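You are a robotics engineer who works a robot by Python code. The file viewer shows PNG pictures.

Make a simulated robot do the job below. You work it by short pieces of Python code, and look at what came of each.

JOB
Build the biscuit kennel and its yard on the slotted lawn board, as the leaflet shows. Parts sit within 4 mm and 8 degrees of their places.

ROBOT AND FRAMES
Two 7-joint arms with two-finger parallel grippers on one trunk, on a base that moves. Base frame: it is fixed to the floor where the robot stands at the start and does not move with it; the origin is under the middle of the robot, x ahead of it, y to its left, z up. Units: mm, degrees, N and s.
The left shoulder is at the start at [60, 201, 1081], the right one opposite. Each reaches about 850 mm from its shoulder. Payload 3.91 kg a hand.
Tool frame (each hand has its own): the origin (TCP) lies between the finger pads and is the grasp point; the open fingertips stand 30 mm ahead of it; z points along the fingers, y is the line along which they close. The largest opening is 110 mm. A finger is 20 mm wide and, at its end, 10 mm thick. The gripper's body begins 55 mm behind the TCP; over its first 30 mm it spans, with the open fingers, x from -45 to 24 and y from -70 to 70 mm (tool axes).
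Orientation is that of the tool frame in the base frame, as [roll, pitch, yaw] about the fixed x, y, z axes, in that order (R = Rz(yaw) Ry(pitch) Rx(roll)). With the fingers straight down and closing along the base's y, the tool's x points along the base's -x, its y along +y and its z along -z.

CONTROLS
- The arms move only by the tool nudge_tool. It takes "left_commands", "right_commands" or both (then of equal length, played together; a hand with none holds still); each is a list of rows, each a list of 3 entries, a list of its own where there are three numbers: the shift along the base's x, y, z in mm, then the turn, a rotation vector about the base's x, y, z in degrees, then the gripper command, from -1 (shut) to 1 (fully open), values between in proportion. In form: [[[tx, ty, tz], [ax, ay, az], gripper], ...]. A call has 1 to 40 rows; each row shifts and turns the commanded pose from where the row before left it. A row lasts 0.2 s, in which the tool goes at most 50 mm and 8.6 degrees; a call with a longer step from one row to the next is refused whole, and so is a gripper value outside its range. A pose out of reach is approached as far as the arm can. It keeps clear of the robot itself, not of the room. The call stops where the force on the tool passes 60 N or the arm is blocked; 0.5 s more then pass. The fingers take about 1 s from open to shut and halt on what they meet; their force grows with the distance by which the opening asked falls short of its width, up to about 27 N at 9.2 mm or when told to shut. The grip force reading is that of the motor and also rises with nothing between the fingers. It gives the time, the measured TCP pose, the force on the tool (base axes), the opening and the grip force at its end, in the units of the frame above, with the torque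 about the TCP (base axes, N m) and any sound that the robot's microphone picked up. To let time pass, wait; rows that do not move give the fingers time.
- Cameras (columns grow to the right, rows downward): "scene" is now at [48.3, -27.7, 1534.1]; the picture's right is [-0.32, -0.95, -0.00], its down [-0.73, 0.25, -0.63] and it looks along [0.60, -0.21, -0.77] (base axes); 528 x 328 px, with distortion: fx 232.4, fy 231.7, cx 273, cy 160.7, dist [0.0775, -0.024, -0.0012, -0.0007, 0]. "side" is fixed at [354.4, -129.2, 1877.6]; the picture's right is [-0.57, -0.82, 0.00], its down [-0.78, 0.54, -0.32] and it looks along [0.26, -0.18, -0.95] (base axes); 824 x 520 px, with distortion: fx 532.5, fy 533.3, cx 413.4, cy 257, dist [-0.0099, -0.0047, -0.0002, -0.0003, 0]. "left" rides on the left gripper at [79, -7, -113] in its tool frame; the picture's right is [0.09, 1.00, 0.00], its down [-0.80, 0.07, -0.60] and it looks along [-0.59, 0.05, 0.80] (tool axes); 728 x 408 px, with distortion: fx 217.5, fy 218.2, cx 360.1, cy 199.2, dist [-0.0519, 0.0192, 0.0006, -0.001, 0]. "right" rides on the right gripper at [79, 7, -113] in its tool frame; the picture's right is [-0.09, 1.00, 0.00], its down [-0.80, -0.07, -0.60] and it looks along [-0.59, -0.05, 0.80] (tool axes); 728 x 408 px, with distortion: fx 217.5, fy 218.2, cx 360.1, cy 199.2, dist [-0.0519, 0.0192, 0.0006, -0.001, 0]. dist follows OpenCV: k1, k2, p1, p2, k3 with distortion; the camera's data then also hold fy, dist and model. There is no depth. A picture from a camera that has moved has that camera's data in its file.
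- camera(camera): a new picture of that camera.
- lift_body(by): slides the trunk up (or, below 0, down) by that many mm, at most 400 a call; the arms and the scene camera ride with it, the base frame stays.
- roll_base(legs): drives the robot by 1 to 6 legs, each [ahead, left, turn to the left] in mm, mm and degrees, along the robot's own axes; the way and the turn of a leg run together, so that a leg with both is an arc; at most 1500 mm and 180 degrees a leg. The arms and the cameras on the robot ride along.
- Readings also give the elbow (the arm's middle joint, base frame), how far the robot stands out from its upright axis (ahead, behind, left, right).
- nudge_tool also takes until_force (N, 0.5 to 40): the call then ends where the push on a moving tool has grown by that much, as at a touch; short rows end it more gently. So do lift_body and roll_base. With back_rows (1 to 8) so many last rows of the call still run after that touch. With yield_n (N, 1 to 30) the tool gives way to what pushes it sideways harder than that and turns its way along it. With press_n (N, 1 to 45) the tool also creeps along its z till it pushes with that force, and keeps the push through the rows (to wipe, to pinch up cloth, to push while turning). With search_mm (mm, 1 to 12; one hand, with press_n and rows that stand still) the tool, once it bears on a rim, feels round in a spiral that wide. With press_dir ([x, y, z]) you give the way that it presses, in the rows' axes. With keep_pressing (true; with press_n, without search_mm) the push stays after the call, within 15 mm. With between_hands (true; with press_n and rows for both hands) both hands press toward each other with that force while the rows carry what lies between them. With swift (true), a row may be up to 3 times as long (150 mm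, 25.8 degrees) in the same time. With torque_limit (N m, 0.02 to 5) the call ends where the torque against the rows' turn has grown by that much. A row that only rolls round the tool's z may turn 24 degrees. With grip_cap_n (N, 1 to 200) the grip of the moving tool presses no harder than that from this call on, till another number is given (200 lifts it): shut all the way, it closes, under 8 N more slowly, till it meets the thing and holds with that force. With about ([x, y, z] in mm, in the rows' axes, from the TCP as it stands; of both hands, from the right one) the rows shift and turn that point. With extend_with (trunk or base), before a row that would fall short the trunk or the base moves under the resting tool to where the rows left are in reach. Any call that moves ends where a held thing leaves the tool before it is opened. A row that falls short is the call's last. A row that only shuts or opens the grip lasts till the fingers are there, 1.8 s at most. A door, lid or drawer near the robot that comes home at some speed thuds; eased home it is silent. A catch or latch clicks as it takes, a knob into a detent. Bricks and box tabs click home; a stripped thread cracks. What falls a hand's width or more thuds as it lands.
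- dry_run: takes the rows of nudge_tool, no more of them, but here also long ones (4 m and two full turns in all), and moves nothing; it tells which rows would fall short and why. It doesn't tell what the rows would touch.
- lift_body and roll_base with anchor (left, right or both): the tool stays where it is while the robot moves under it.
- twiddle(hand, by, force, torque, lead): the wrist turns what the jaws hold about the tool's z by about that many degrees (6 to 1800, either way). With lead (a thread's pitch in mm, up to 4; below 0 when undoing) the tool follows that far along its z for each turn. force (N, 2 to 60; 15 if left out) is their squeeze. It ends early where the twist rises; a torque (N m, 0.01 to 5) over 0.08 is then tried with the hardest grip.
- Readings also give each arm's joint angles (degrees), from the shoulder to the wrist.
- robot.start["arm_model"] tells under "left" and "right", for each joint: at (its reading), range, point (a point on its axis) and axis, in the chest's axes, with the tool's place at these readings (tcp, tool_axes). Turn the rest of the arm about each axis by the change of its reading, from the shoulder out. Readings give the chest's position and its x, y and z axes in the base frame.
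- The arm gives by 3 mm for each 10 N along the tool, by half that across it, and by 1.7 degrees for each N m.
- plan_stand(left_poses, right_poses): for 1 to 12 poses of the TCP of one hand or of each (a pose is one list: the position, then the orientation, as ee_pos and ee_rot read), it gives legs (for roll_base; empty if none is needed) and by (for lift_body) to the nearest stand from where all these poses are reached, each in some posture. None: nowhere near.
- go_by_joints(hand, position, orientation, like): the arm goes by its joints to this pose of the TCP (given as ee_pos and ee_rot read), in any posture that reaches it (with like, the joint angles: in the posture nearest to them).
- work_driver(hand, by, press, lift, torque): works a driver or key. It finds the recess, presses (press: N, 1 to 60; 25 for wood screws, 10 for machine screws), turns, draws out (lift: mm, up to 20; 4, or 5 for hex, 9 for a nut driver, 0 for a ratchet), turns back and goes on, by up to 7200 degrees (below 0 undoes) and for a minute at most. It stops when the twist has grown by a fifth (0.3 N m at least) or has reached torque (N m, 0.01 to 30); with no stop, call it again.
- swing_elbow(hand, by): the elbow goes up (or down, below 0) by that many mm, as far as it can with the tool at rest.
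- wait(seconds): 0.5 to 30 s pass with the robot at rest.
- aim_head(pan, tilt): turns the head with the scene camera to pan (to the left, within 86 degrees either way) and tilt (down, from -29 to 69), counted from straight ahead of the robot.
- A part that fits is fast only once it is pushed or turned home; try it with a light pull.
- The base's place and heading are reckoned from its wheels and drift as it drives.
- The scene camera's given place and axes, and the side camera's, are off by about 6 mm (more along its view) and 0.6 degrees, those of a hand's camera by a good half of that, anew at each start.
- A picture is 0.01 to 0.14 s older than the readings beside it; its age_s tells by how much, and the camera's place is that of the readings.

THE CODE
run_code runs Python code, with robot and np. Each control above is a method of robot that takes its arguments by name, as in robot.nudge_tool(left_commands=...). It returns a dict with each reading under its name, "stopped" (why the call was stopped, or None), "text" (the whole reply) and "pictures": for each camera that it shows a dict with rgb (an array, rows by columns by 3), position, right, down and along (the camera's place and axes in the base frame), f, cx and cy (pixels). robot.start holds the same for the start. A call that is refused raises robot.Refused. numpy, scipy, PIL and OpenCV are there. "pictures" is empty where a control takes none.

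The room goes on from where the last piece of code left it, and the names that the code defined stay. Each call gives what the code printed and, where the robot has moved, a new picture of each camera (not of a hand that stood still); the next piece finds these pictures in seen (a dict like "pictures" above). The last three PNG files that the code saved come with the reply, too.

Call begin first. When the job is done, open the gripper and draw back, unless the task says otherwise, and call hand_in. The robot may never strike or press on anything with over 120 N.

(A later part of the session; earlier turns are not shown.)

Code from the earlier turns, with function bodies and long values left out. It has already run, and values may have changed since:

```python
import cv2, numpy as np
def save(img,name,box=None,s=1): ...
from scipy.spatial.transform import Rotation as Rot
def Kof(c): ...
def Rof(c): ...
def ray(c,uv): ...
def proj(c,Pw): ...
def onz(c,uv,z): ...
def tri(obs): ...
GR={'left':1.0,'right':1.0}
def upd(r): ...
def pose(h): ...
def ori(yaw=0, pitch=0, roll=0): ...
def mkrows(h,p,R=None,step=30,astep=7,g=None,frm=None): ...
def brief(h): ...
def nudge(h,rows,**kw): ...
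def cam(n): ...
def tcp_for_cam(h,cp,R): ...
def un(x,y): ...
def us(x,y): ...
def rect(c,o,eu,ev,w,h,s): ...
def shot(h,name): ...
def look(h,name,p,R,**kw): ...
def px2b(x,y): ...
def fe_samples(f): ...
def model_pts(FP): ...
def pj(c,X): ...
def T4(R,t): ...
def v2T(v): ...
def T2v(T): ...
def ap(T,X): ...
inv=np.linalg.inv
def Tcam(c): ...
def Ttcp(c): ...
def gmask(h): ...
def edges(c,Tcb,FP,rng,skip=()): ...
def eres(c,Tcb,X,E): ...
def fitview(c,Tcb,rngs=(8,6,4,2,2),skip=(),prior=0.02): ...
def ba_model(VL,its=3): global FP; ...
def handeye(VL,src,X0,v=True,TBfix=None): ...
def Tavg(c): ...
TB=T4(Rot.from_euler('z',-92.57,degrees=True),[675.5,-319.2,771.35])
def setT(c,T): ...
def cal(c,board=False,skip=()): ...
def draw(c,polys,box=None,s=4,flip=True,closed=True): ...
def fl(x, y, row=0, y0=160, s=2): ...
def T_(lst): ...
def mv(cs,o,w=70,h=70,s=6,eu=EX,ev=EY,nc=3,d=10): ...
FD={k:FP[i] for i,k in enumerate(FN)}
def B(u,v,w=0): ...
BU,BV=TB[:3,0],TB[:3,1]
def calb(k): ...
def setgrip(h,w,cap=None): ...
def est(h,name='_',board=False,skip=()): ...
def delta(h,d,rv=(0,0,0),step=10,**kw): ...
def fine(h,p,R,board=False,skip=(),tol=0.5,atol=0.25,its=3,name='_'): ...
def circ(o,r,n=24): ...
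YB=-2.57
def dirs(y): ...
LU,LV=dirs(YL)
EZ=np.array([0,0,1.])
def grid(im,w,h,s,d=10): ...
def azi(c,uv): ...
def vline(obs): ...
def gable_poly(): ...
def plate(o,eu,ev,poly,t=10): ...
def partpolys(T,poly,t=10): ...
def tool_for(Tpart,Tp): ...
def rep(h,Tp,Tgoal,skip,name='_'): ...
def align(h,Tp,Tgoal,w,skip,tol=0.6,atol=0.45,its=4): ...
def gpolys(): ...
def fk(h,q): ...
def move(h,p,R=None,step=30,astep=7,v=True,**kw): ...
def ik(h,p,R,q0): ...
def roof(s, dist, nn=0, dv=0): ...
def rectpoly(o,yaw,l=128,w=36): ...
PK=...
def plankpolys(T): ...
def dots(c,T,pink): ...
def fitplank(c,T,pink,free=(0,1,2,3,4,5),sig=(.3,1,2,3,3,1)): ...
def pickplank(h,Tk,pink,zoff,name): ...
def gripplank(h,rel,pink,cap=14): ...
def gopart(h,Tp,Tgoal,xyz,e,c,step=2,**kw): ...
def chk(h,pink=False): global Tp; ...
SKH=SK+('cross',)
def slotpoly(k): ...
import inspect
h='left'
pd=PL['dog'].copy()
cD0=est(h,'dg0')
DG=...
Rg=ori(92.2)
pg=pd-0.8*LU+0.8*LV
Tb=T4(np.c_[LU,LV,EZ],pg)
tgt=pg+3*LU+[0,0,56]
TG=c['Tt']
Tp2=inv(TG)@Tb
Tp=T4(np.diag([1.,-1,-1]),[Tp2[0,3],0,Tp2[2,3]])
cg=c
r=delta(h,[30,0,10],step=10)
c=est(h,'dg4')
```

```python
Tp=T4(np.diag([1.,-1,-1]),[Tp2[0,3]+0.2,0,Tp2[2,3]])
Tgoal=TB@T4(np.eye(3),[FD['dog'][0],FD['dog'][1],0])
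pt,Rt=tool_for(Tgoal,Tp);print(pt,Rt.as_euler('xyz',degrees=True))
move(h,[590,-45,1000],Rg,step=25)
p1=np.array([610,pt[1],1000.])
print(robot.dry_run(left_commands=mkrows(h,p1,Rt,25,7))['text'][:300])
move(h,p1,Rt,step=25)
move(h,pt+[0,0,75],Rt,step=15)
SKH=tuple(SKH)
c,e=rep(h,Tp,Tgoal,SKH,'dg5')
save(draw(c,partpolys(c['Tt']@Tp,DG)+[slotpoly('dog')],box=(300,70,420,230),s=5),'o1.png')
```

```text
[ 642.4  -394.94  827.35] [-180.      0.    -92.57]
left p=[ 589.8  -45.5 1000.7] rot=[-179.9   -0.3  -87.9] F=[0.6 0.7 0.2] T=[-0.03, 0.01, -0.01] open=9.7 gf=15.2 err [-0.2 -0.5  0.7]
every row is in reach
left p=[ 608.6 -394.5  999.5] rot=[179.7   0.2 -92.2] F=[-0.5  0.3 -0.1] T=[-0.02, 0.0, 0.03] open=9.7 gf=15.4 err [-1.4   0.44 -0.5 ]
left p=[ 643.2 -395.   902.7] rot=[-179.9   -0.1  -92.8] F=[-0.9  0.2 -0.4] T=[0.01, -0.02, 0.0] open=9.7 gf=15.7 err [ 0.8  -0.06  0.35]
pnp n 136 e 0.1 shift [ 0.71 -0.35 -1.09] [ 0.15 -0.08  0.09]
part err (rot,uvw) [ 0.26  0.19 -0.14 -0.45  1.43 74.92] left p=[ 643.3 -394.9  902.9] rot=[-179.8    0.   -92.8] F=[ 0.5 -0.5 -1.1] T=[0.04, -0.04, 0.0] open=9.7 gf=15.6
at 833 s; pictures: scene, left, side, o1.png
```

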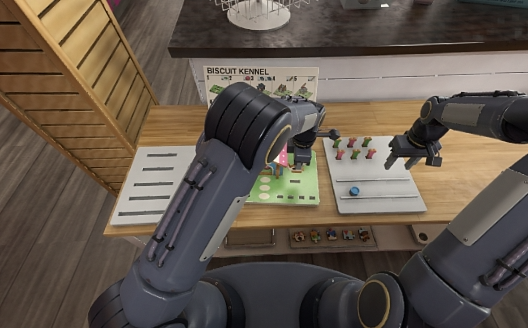

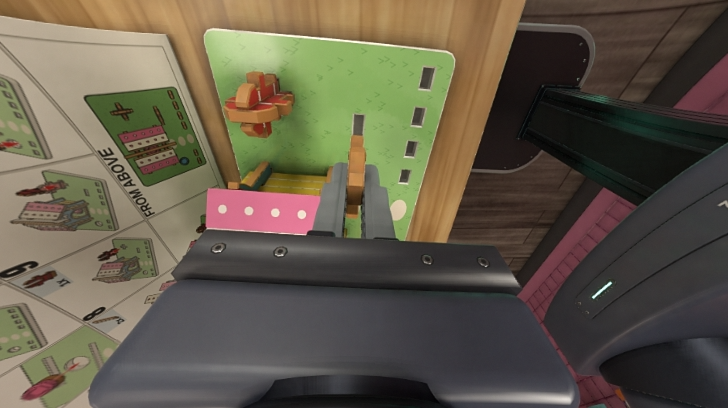

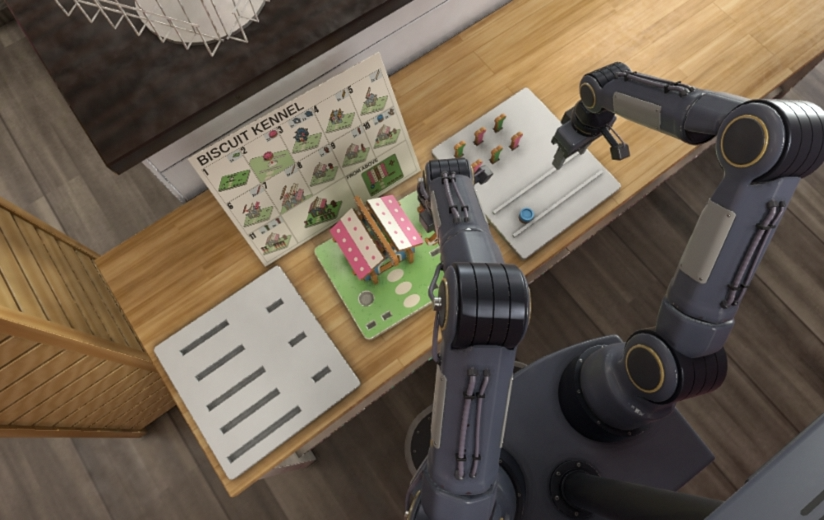

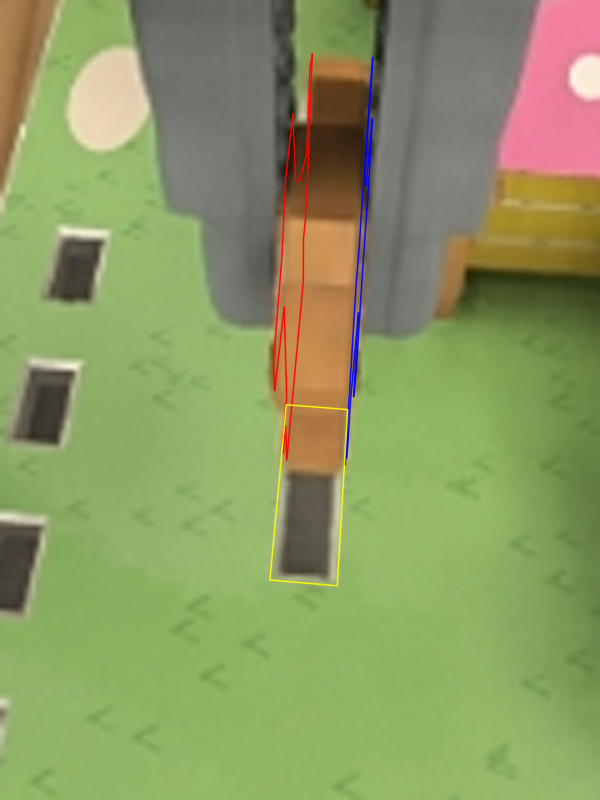

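```python
r=gopart(h,Tp,Tgoal,[2,-7,70],e,c,step=3,until_force=3);print(r['stopped'])
r=delta(h,[0,0,-46],step=3,until_force=3);print(r['stopped'])
c,e=rep(h,Tp,Tgoal,SKH+('dog',),'dg6')
r=gopart(h,Tp,Tgoal,[0,0,17],e,c,step=2,until_force=3);print(r['stopped'])
c,e=rep(h,Tp,Tgoal,SKH+('dog',),'dg7')
save(draw(c,partpolys(c['Tt']@Tp,DG)+[slotpoly('dog')],box=(300,70,420,230),s=5),'o1.png')
```

```text
None
None
pnp n 106 e 0.09 shift [ 0.62  0.57 -0.69] [ 0.11 -0.24  0.11]
part err (rot,uvw) [ 0.53  0.07 -0.09  3.92 -7.55 24.34] left p=[ 633.  -399.2  852.6] rot=[-179.8    0.   -92.8] F=[ 1.6  0.  -0.4] T=[0.04, 0.0, 0.01] open=9.7 gf=15.6
None
pnp n 95 e 0.1 shift [-0.28  0.36 -0.15] [0.03 0.02 0.08]
part err (rot,uvw) [-0.36  0.1  -0.09 -1.29  1.06 16.82] left p=[ 644.3 -393.6  845. ] rot=[179.7   0.1 -92.7] F=[-0.5 -0.3  0.1] T=[-0.02, -0.02, 0.0] open=9.7 gf=15.1
at 841 s; pictures: scene, left, side, o1.png
```

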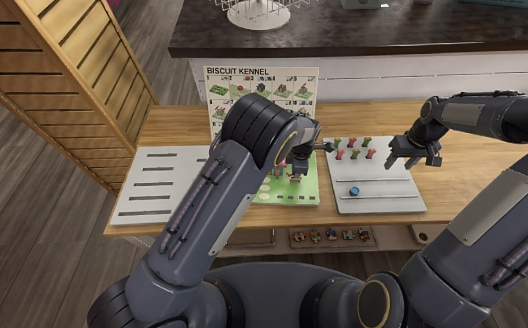

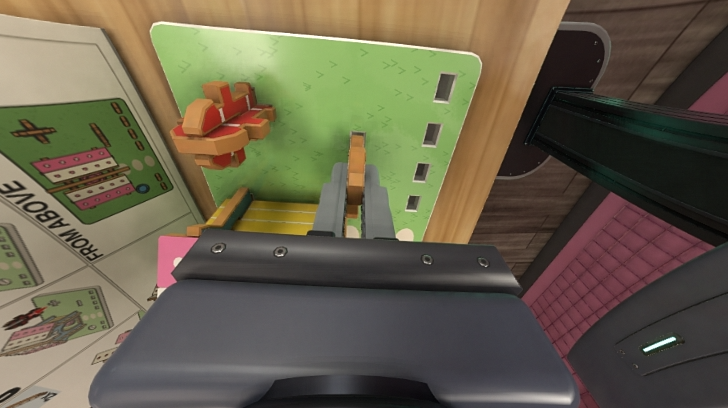

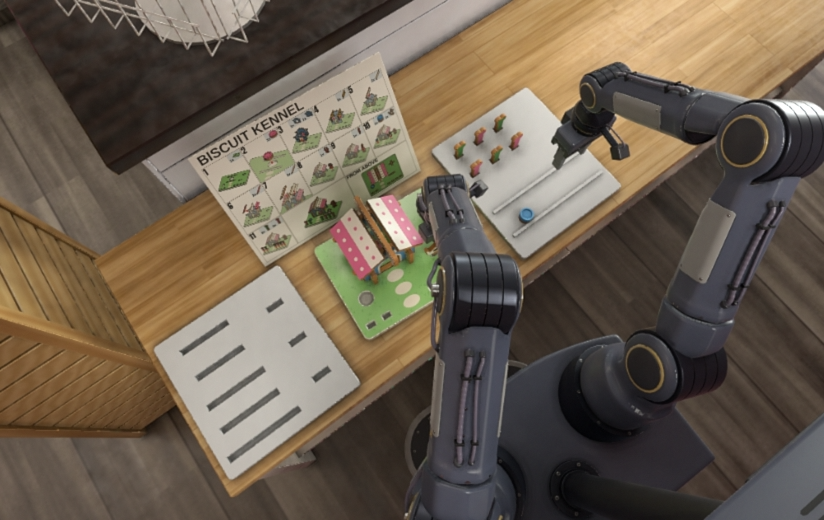

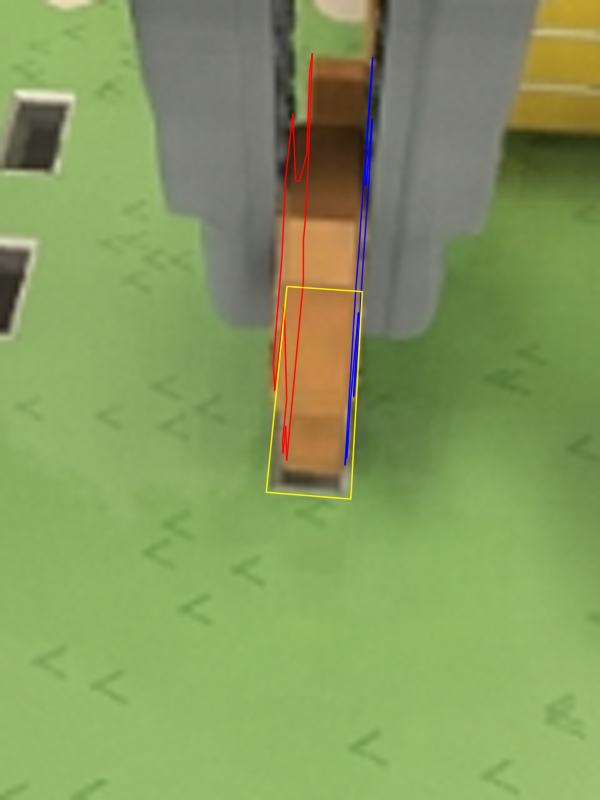

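```python
r=delta(h,0.6*BU-0.6*BV+[0,0,-2],step=1,until_force=3)
c,e=rep(h,Tp,Tgoal,SKH+('dog',),'dg8')
if np.abs(e[3:5]).max()<1.1:
    r=delta(h,[0,0,-e[5]-2],step=1.5,until_force=3.5);print(r['stopped'])
    c,e=rep(h,Tp,Tgoal,SKH+('dog',),'dg9')
save(draw(c,partpolys(c['Tt']@Tp,DG)+[slotpoly('dog')],box=(300,70,420,230),s=5),'o1.png')
```

```text
pnp n 90 e 0.09 shift [ 0.76 -0.35  0.52] [-0.01 -0.05  0.14]
part err (rot,uvw) [-0.26  0.01 -0.05 -0.57  0.87 15.32] left p=[ 642.7 -394.2  842. ] rot=[179.7   0.1 -92.7] F=[-0.1  0.6 -1.1] T=[0.02, 0.01, 0.03] open=9.7 gf=15.3
STOPPED: stopped in row 12 (left hand): the force on the tool changed by as much as was asked; the commanded pose now lies on the row's line, as far along as the tool got
stopped in row 12 (left hand): the force on the tool changed by as much as was asked; the commanded pose now lies on the row's line, as far along as the tool got
pnp n 73 e 0.08 shift [0.14 1.04 0.1 ] [-0.17  0.07  0.14]
part err (rot,uvw) [-0.35 -0.14  0.01 -0.49  0.19  0.09] left p=[ 642.9 -395.1  828.1] rot=[179.7   0.1 -92.7] F=[ 0.  -0.4 -0.4] T=[-0.01, 0.0, 0.02] open=9.7 gf=15.8
at 846 s; pictures: scene, left, side, o1.png
```

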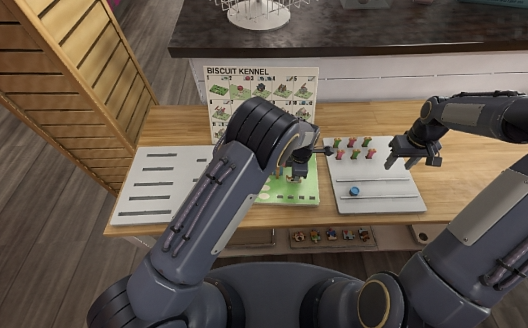

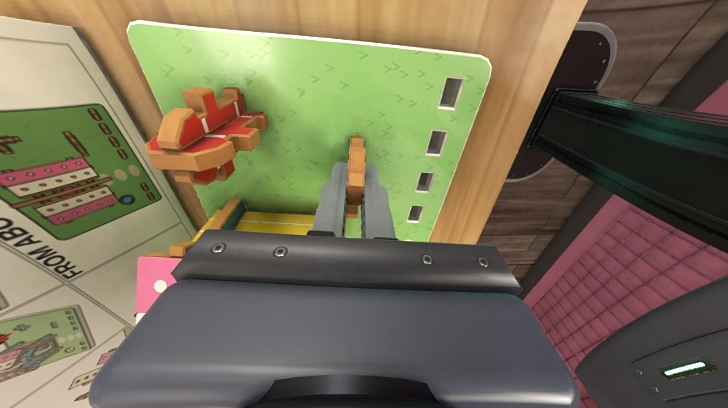

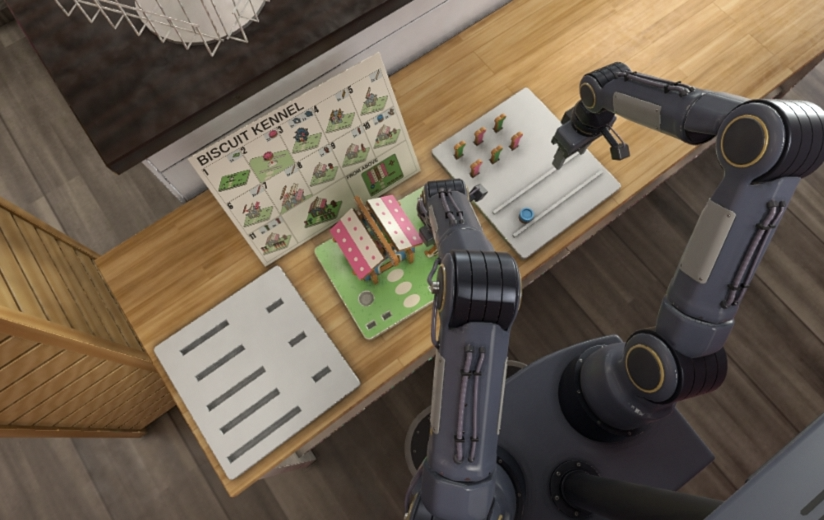

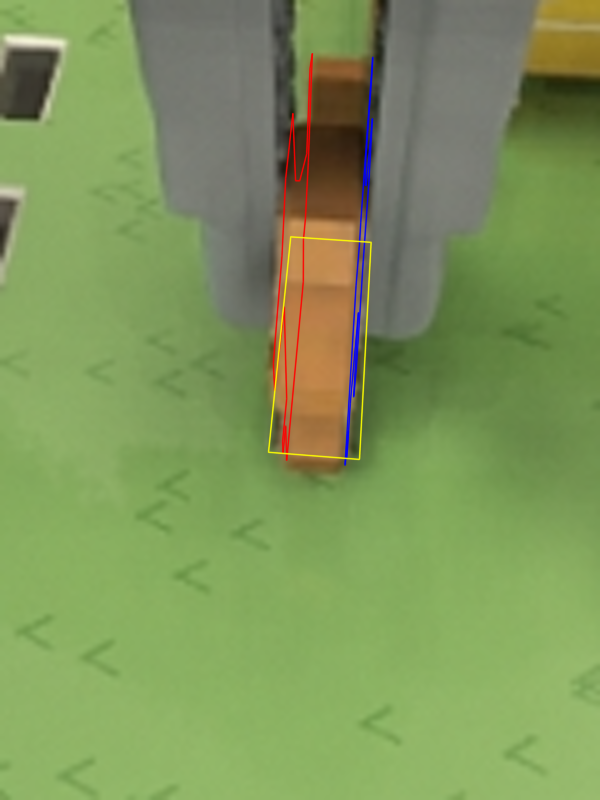

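```python
r=setgrip(h,28);print(brief(h))
r=delta(h,[0,0,60],step=5,until_force=3);print(r['stopped'],brief(h))
c=est(h,'dg10',True,SKH+('dog',))
TDG=Tgoal.copy()
save(draw(c,partpolys(TDG,DG),s=7),'o1.png')
p,_=pose(h)
move(h,[600,p[1],1000],Rt,step=20)
move(h,[580,-60,1000],ori(45),step=30)
move(h,[600,20,960],ori(0),step=30)
```

```text
left p=[ 644.6 -394.4  827.8] rot=[179.7   0.2 -92.7] F=[0.6 0.1 0.4] T=[0.02, -0.02, 0.0] open=27.6 gf=0.1
None left p=[ 641.9 -395.3  887.3] rot=[179.7   0.2 -92.7] F=[ 0.1 -0.1  1.1] T=[-0.01, 0.02, -0.03] open=27.6 gf=0.1
pnp n 134 e 0.09 shift [ 0.46  0.16 -0.3 ] [0.06 0.   0.05]
left p=[ 602.2 -395.2 1000.4] rot=[-179.8    0.1  -92.7] F=[ 0.4  0.4 -0.1] T=[-0.02, 0.03, -0.02] open=27.6 gf=0.0 err [2.2 0.1 0.4]
left p=[ 576.   -59.8 1000.7] rot=[ 179.9   -0.2 -134.7] F=[ 0.2 -0.2  1.2] T=[0.01, -0.02, 0.05] open=27.6 gf=0.0 err [-4.   0.2  0.7]
left p=[602.8  21.3 958.3] rot=[-180.    -0.1  180. ] F=[ 0.2 -0.3 -0.8] T=[0.02, 0.0, 0.03] open=27.6 gf=0.0 err [ 2.8  1.3 -1.7]
at 857 s; pictures: scene, left, side, o1.png
```

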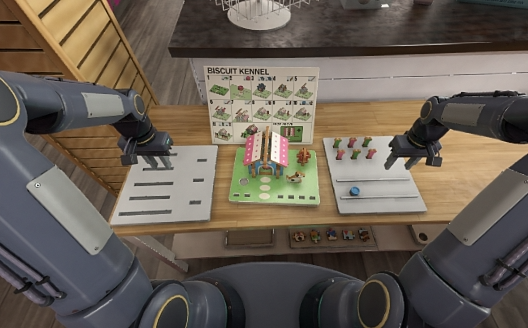

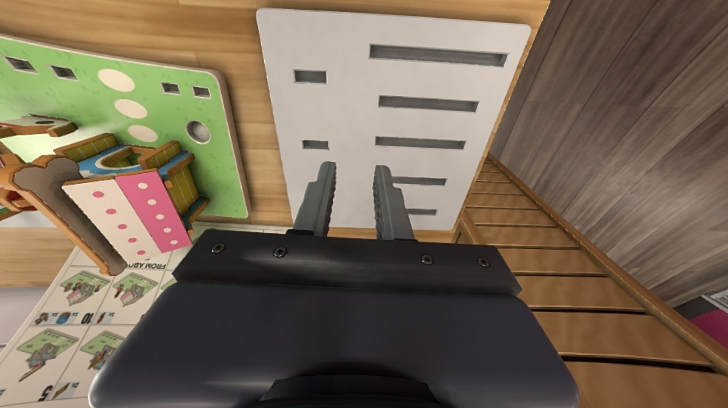

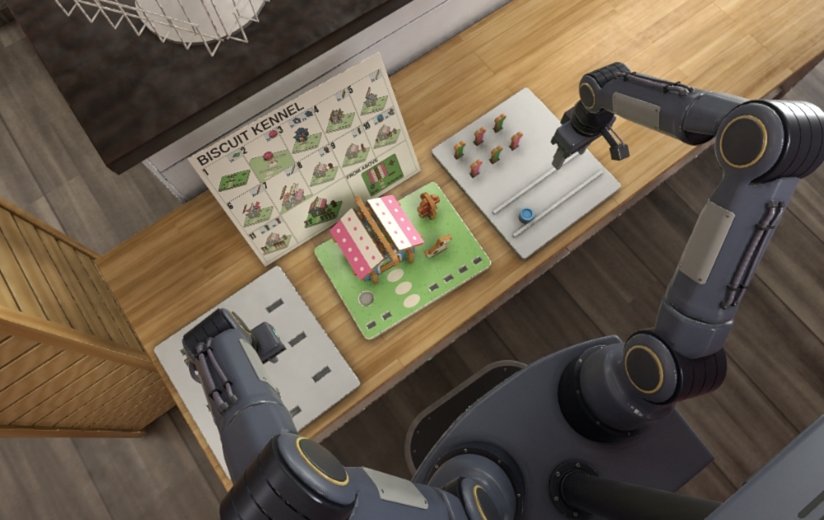

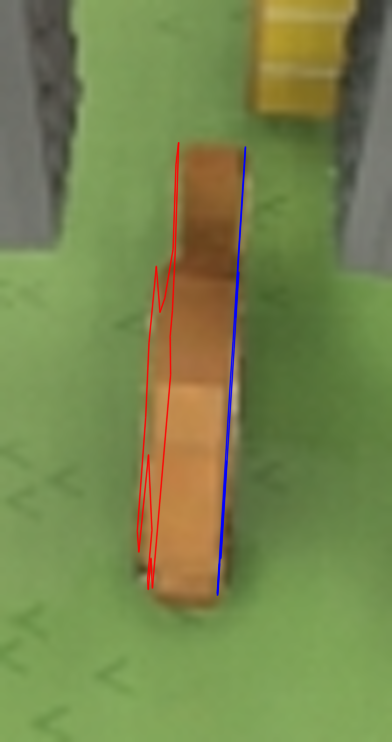

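```python
h='right'
print(brief(h))
def drytest(h,pts):
    p0,R0=pose(h);rows=[]
    for p,R in pts:
        d=np.array(p)-p0;rv=(R*R0.inv()).as_rotvec(degrees=True)
        n=int(max(1,np.ceil(np.linalg.norm(d)/60),np.ceil(np.linalg.norm(rv)/15)))
        rows+=[[(d/n).tolist(),(rv/n).tolist(),GR[h]]]*n;p0=np.array(p);R0=R
    return len(rows),robot.dry_run(**{h+'_commands':rows})['text'][:350]
for nm in ('TPL','TWL'):
    T_=globals()[nm];print(nm,T2v(inv(TB)@T_))
print(PK)
for yaw in (YB,YB-15,YB+10):
  for pit in (25,30):
    R=Rot.from_euler('z',yaw,degrees=True)*Rot.from_euler('y',-pit,degrees=True)*ori(0)
    z=R.as_matrix()[:,2];tip=B(FD['bowl'][0],FD['bowl'][1],3);p=tip-30*z
    print(yaw,pit,z,drytest(h,[([580,-600,900],R),([560,-250,900],R),(p+[0,0,30],R),(p,R)]))
for k in ('f0','f1'):
  for yaw in (90,-90):
    R=ori(YB+yaw);p=B(FD[k][0],FD[k][1],55)
    print(k,yaw,drytest(h,[([600,-600,920],R),([560,-250,920],R),(p+[0,0,60],R),(p,R)]))
```

```text
right p=[ 621.6 -700.1  930.5] rot=[179.8   0.  179.9] F=[-0.5  0.4  0.3] T=[0.01, -0.01, 0.0] open=52.2 gf=0.0
TPL [-107.35  107.38  -33.71  -91.95   40.5    84.62]
TWL [-107.32  107.25  -33.84  -62.47   41.95  105.27]
{'w1': ((613.3, -647.9, 785.3), 2.2), 'p1': ((616.2, -717.7, 785.5), 2.2), 'w2': ((618.9, -788, 785.6), 2.2), 'p2': ((771, -764.5, 777.5), -17)}
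-2.57 25 [ 0.42 -0.02 -0.91] (11, 'every row is in reach')
-2.57 30 [ 0.5  -0.02 -0.87] (12, 'every row is in reach')
-17.57 25 [ 0.4  -0.13 -0.91] (12, 'every row is in reach')
-17.57 30 [ 0.48 -0.15 -0.87] (12, 'every row is in reach')
7.43 25 [ 0.42  0.05 -0.91] (11, 'every row is in reach')
7.43 30 [ 0.5   0.06 -0.87] (12, 'every row is in reach')
f0 90 (15, 'every row is in reach')
f0 -90 (16, 'every row is in reach')
f1 90 (14, 'every row is in reach')
f1 -90 (15, 'every row is in reach')
at 857 s; pictures: scene, side
```

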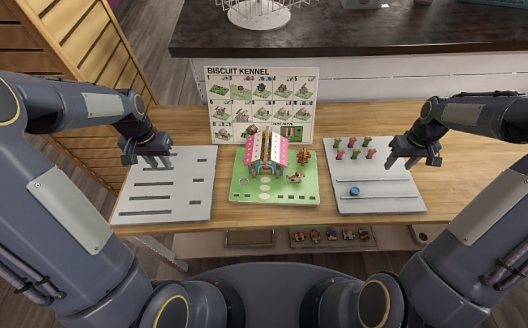

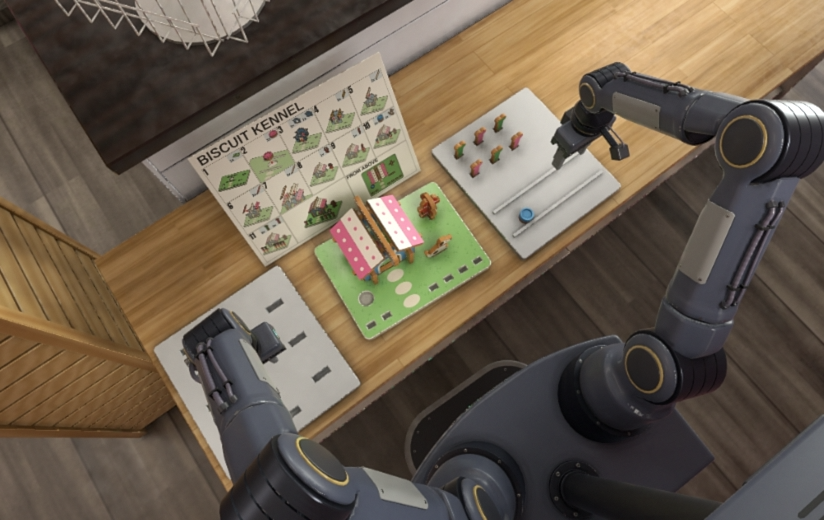

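```python
pb=np.array([595.1,-599.8,767.5])
move(h,pb+[15,0,100],ori(0),step=20)
cb0=est(h,'bw0')
move(h,pb+[0,15,100],ori(90),step=20)
cb1=est(h,'bw1')
Rb=ori(YB,25)
move(h,pb+[-10,0,85],Rb,step=20)
cb2=est(h,'bw2')
save(np.hstack([draw(cc,[circ(pb,15),circ(pb+[0,0,20],15)],s=7)[:560,:520] for cc in (cb0,cb1,cb2)]) if False else mv([cb0,cb1,cb2],pb+[0,0,20],60,60,8),'o1.png')
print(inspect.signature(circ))
```

```text
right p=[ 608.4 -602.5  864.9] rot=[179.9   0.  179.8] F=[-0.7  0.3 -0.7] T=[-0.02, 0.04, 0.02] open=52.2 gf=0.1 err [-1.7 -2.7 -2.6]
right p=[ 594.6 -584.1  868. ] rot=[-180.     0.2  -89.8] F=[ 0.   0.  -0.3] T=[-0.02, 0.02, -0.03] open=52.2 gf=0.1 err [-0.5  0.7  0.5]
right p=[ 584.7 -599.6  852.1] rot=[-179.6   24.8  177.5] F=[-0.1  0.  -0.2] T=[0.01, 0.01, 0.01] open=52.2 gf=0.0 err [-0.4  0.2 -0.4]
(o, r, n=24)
at 866 s; pictures: scene, right, side, o1.png
```

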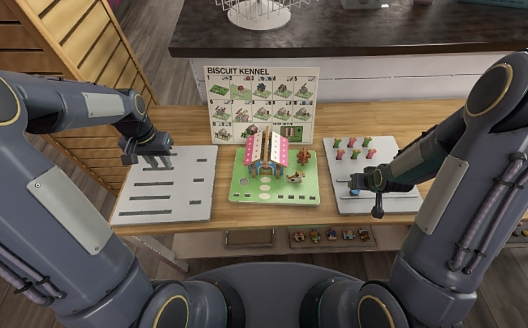

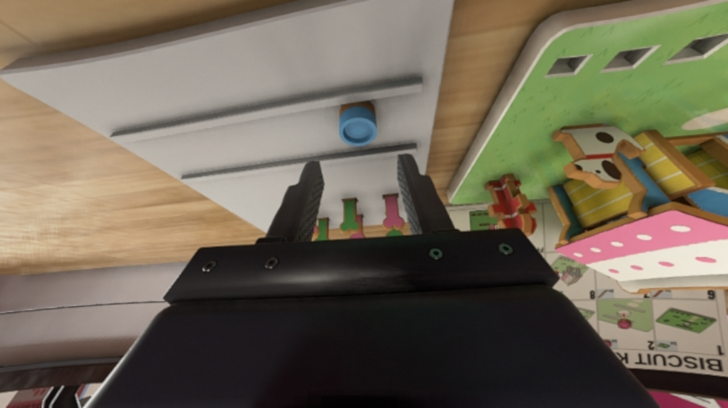

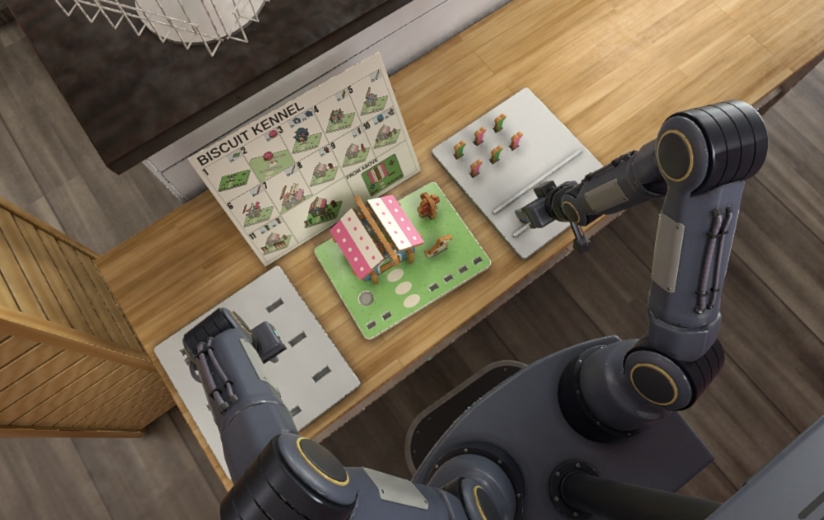

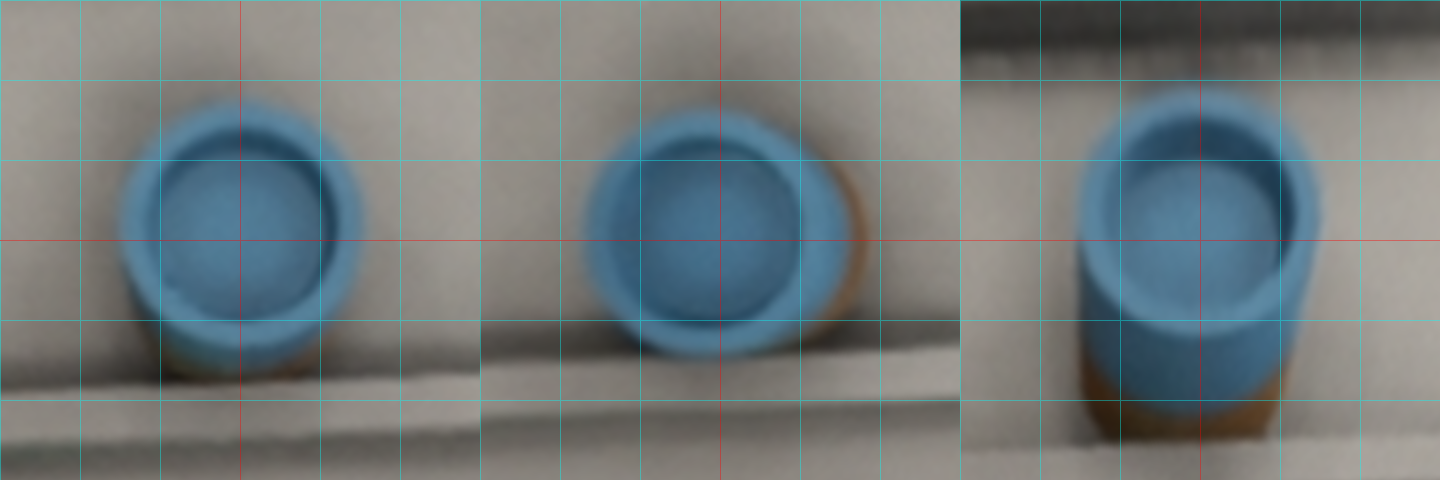

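```python
pb=np.array([596.1,-599.7,767.5])
zb=Rb.as_matrix()[:,2]
tgt=pb+3.6*BV+[0,0,15.5]-30*zb
setgrip(h,46)
c=est(h,'bw3')
r=delta(h,tgt+[0,0,18]-c['Tt'][:3,3],(Rb*Rot.from_matrix(c['Tt'][:3,:3]).inv()).as_rotvec(degrees=True)*.7,step=4,until_force=4)
c=est(h,'bw4');print(c['Tt'][:3,3]-tgt)
r=delta(h,(tgt-c['Tt'][:3,3])*[.7,.7,1],step=3,until_force=3);print(r['stopped'])
c=est(h,'bw5');print(c['Tt'][:3,3]-tgt,brief(h))
def bowlpolys(T): return [ap(T,np.array([[15*np.cos(a),15*np.sin(a),z] for a in np.linspace(0,2*np.pi,32,endpoint=False)])) for z in (0,12,23)]
Tbw=T4(TB[:3,:3],pb)
save(draw(c,bowlpolys(Tbw),box=(290,90,430,240),s=6),'o1.png')
```

```text
[-0.63  1.04 17.82]
None
[ 0.75  1.46 -0.67] right p=[ 587.8 -597.7  809.7] rot=[180.   25.2 177.4] F=[-0.5  0.1 -0.2] T=[0.0, 0.02, 0.02] open=46.7 gf=0.0
at 872 s; pictures: scene, right, side, o1.png
```

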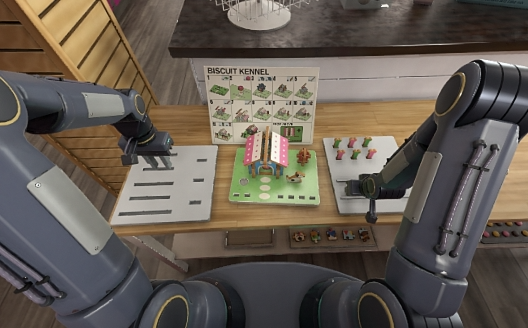

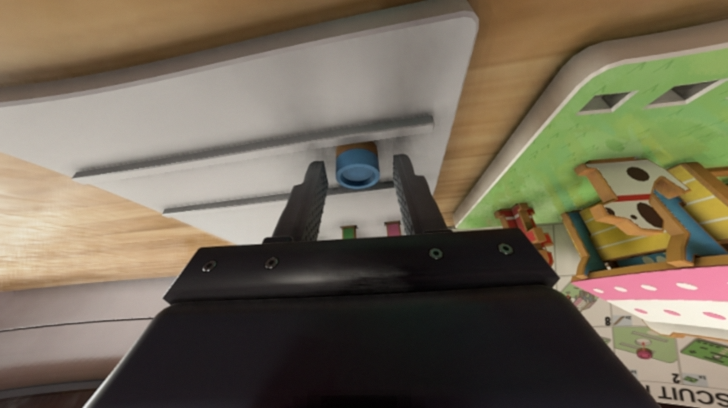

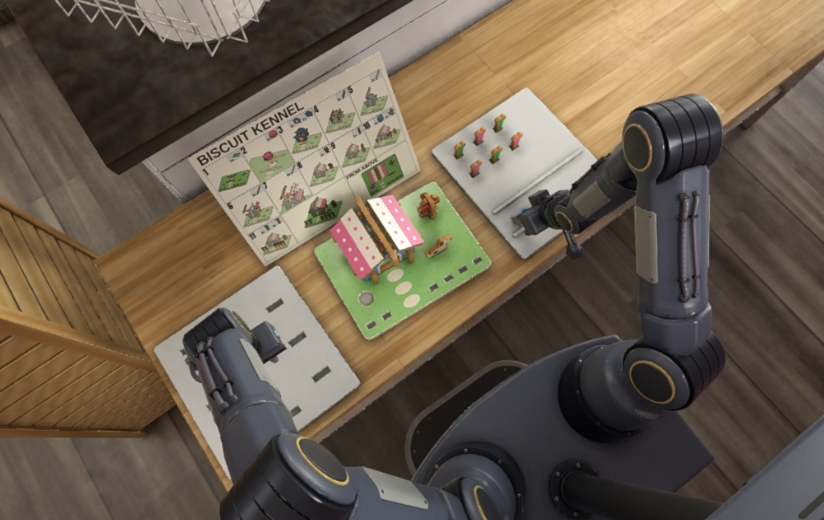

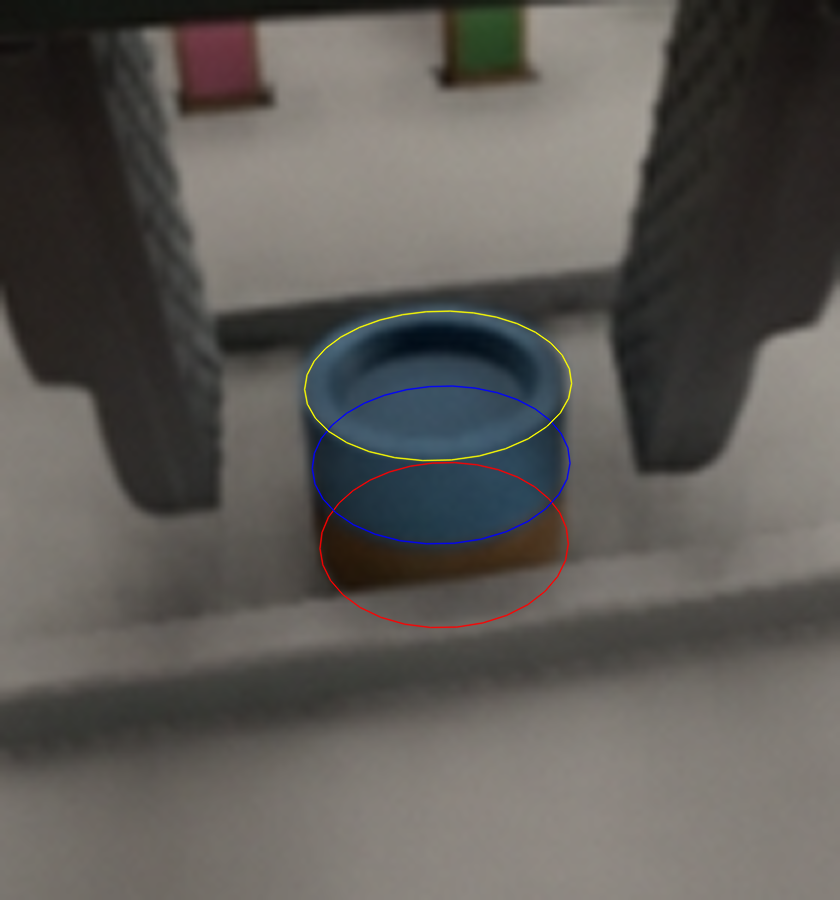

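```python
r=delta(h,[-0.3,-0.7,0.6],step=2)
r=setgrip(h,0,cap=14);print(brief(h))
cg=est(h,'bw6');TG=cg['Tt'];print(TG[:3,3]-tgt,brief(h))
Tp=inv(TG)@Tbw;print(Tp);Tp[1,3]=0
r=delta(h,[0,0,25],step=4,until_force=5);print(r['stopped'],brief(h))
c=est(h,'bw7')
save(np.hstack([draw(cc,bowlpolys(cc['Tt']@Tp),box=(310,120,410,230),s=6) for cc in (cg,c)]),'o1.png')
```

```text
right p=[ 588.5 -599.   810.5] rot=[179.9  24.9 177.4] F=[0.7 0.  1.9] T=[0.01, -0.01, 0.01] open=29.0 gf=12.1
[ 0.82  0.33 -0.31] right p=[ 588.5 -599.   810.5] rot=[179.9  24.9 177.4] F=[ 1.1 -0.7  1.9] T=[0.02, -0.07, -0.01] open=28.8 gf=12.7
[[-0.   -0.91 -0.42 10.35]
 [-1.    0.    0.   -0.43]
 [-0.    0.42 -0.91 41.92]
 [ 0.    0.    0.    1.  ]]
None right p=[ 588.1 -600.6  835.3] rot=[179.9  24.9 177.4] F=[0. 0. 0.] T=[0.0, -0.01, 0.0] open=28.8 gf=12.4
at 876 s; pictures: scene, right, side, o1.png
```

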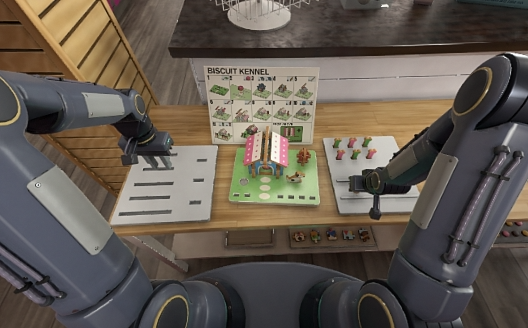

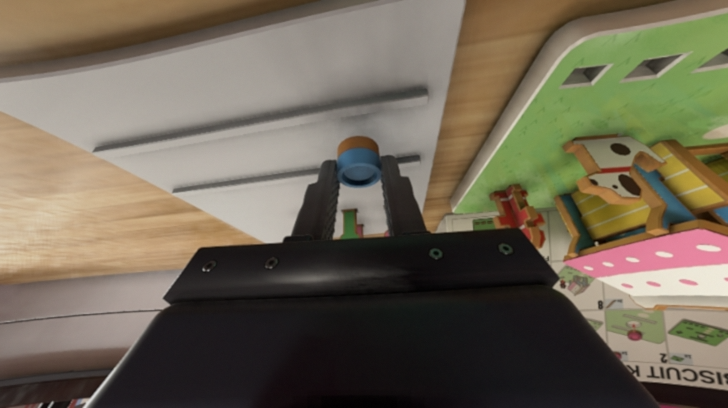

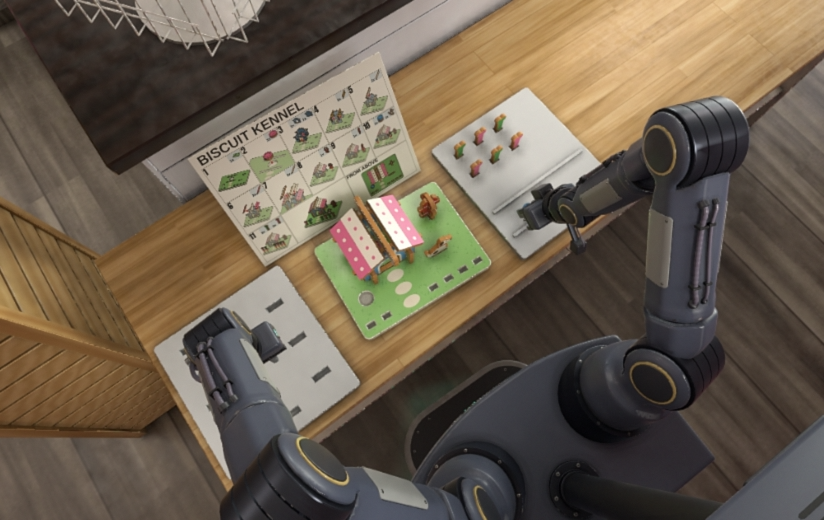

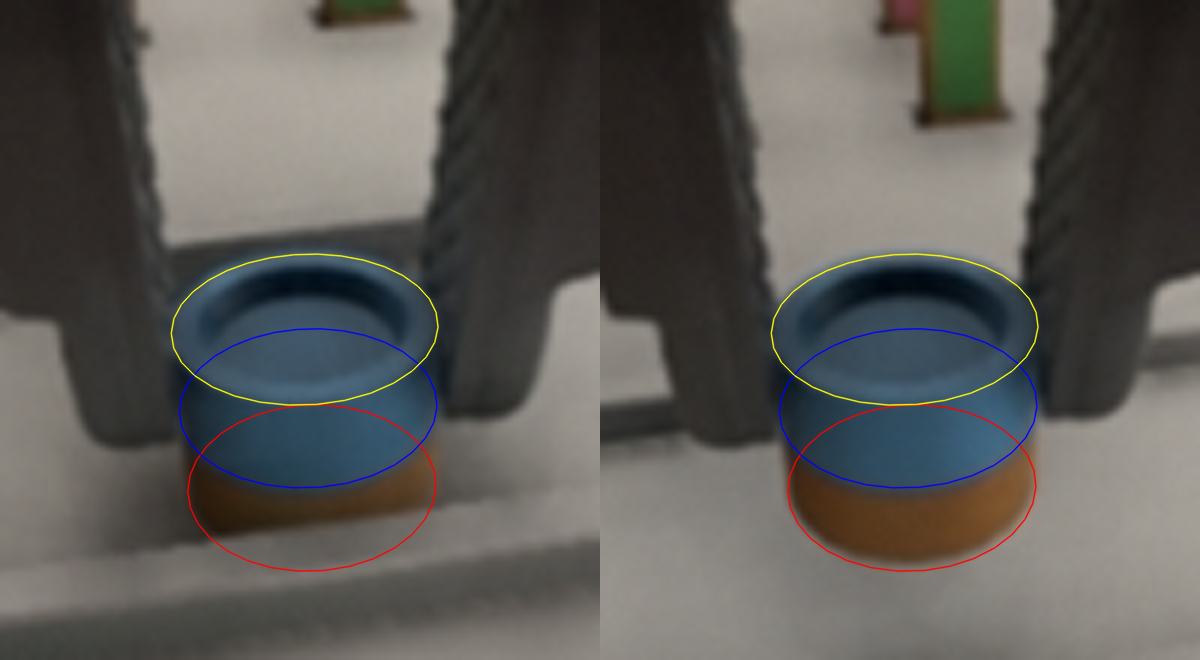

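```python
Rz12=Rot.from_euler('z',-12,degrees=True).as_matrix()
Tgoal=TB@T4(Rz12,[FD['bowl'][0],FD['bowl'][1],0])
pt,Rt=tool_for(Tgoal,Tp);print(pt,Rt.as_euler('xyz',degrees=True))
print(drytest(h,[([570,-590,900],Rb),([565,-205,890],Rt),(pt+[-20,0,30],Rt),(pt+[0,0,-12],Rt)]))
move(h,[570,-590,900],Rb,step=15)
move(h,[565,-205,890],Rt,step=22)
move(h,pt+[-22,0,35],Rt,step=10)
SKD=SKH+('dog',)
c,e=rep(h,Tp,Tgoal,SKD,'bw8')
save(draw(c,bowlpolys(c['Tt']@Tp)+[slotpoly('bowl')],box=(290,90,430,240),s=6),'o1.png')
```

```text
[ 632.93 -200.04  813.73] [179.9   24.91 165.33]
(12, 'every row is in reach')
right p=[ 568.1 -589.   901.4] rot=[180.   25.3 177.4] F=[-0.8  0.  -0.4] T=[0.0, 0.01, -0.01] open=28.8 gf=12.3 err [-1.9  1.   1.4]
right p=[ 566.7 -204.4  887.9] rot=[179.6  24.9 165.4] F=[-0.3 -0.1 -1.1] T=[0.0, 0.0, 0.0] open=28.8 gf=12.2 err [ 1.7  0.6 -2.1]
right p=[ 610.4 -202.4  849.9] rot=[-179.9   24.8  165.4] F=[-0.4 -0.4 -0.1] T=[-0.03, -0.01, 0.01] open=28.8 gf=12.5 err [-0.53 -2.36  1.17]
pnp n 206 e 0.14 shift [-0.92  0.18  1.17] [ 0.12 -0.11  0.1 ]
part err (rot,uvw) [ -0.03   0.03   0.07   7.87 -22.61  37.25] right p=[ 610.4 -202.3  850.1] rot=[-179.9   24.8  165.4] F=[0.4 0.1 0.2] T=[-0.01, 0.0, 0.0] open=28.8 gf=12.7
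at 885 s; pictures: scene, right, side, o1.png
```

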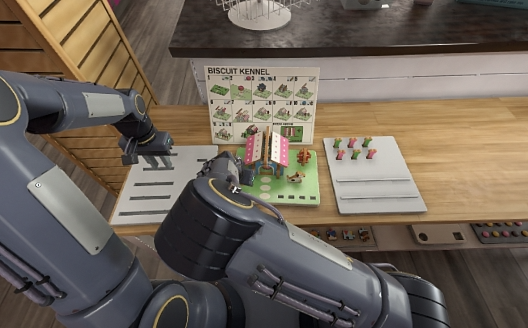

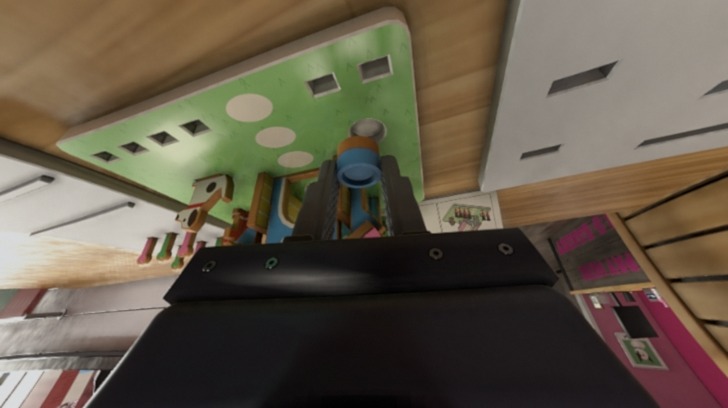

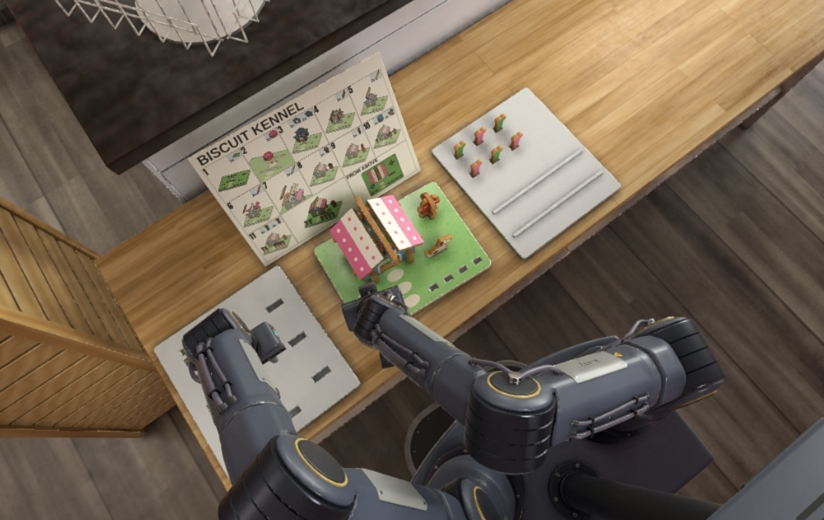

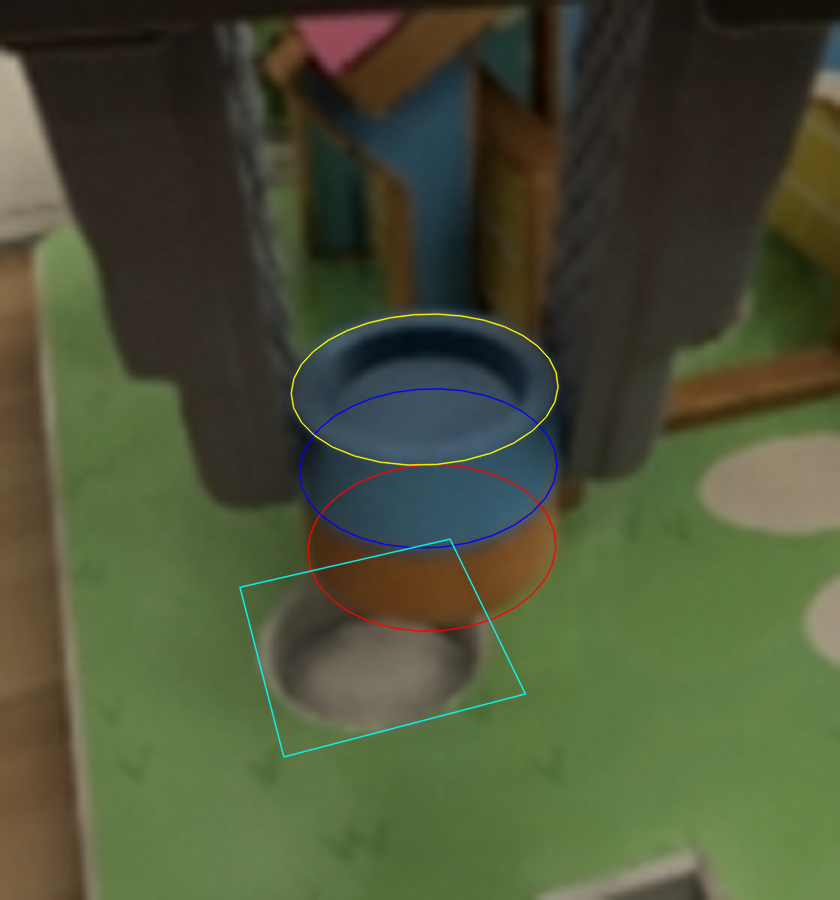

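```python
r=gopart(h,Tp,Tgoal,[0.5,-1,6],e,c,step=3,until_force=3);print(r['stopped'])
SKB=SKD+('bowl',)
c,e=rep(h,Tp,Tgoal,SKB,'bw9')
rc=circ(B(FD['bowl'][0],FD['bowl'][1],0),17.5,36)
save(draw(c,bowlpolys(c['Tt']@Tp)+[rc],box=(290,90,430,240),s=6),'o1.png')
```

```text
None
pnp n 176 e 0.13 shift [-0.13 -0.21 -0.43] [0.2  0.03 0.08]
part err (rot,uvw) [-0.18  0.05  0.09  0.85 -0.35  6.84] right p=[ 633.3 -200.4  821. ] rot=[-179.9   24.8  165.4] F=[-0.5 -0.2 -0.1] T=[0.03, -0.01, -0.02] open=28.8 gf=11.8
at 888 s; pictures: scene, right, side, o1.png
```

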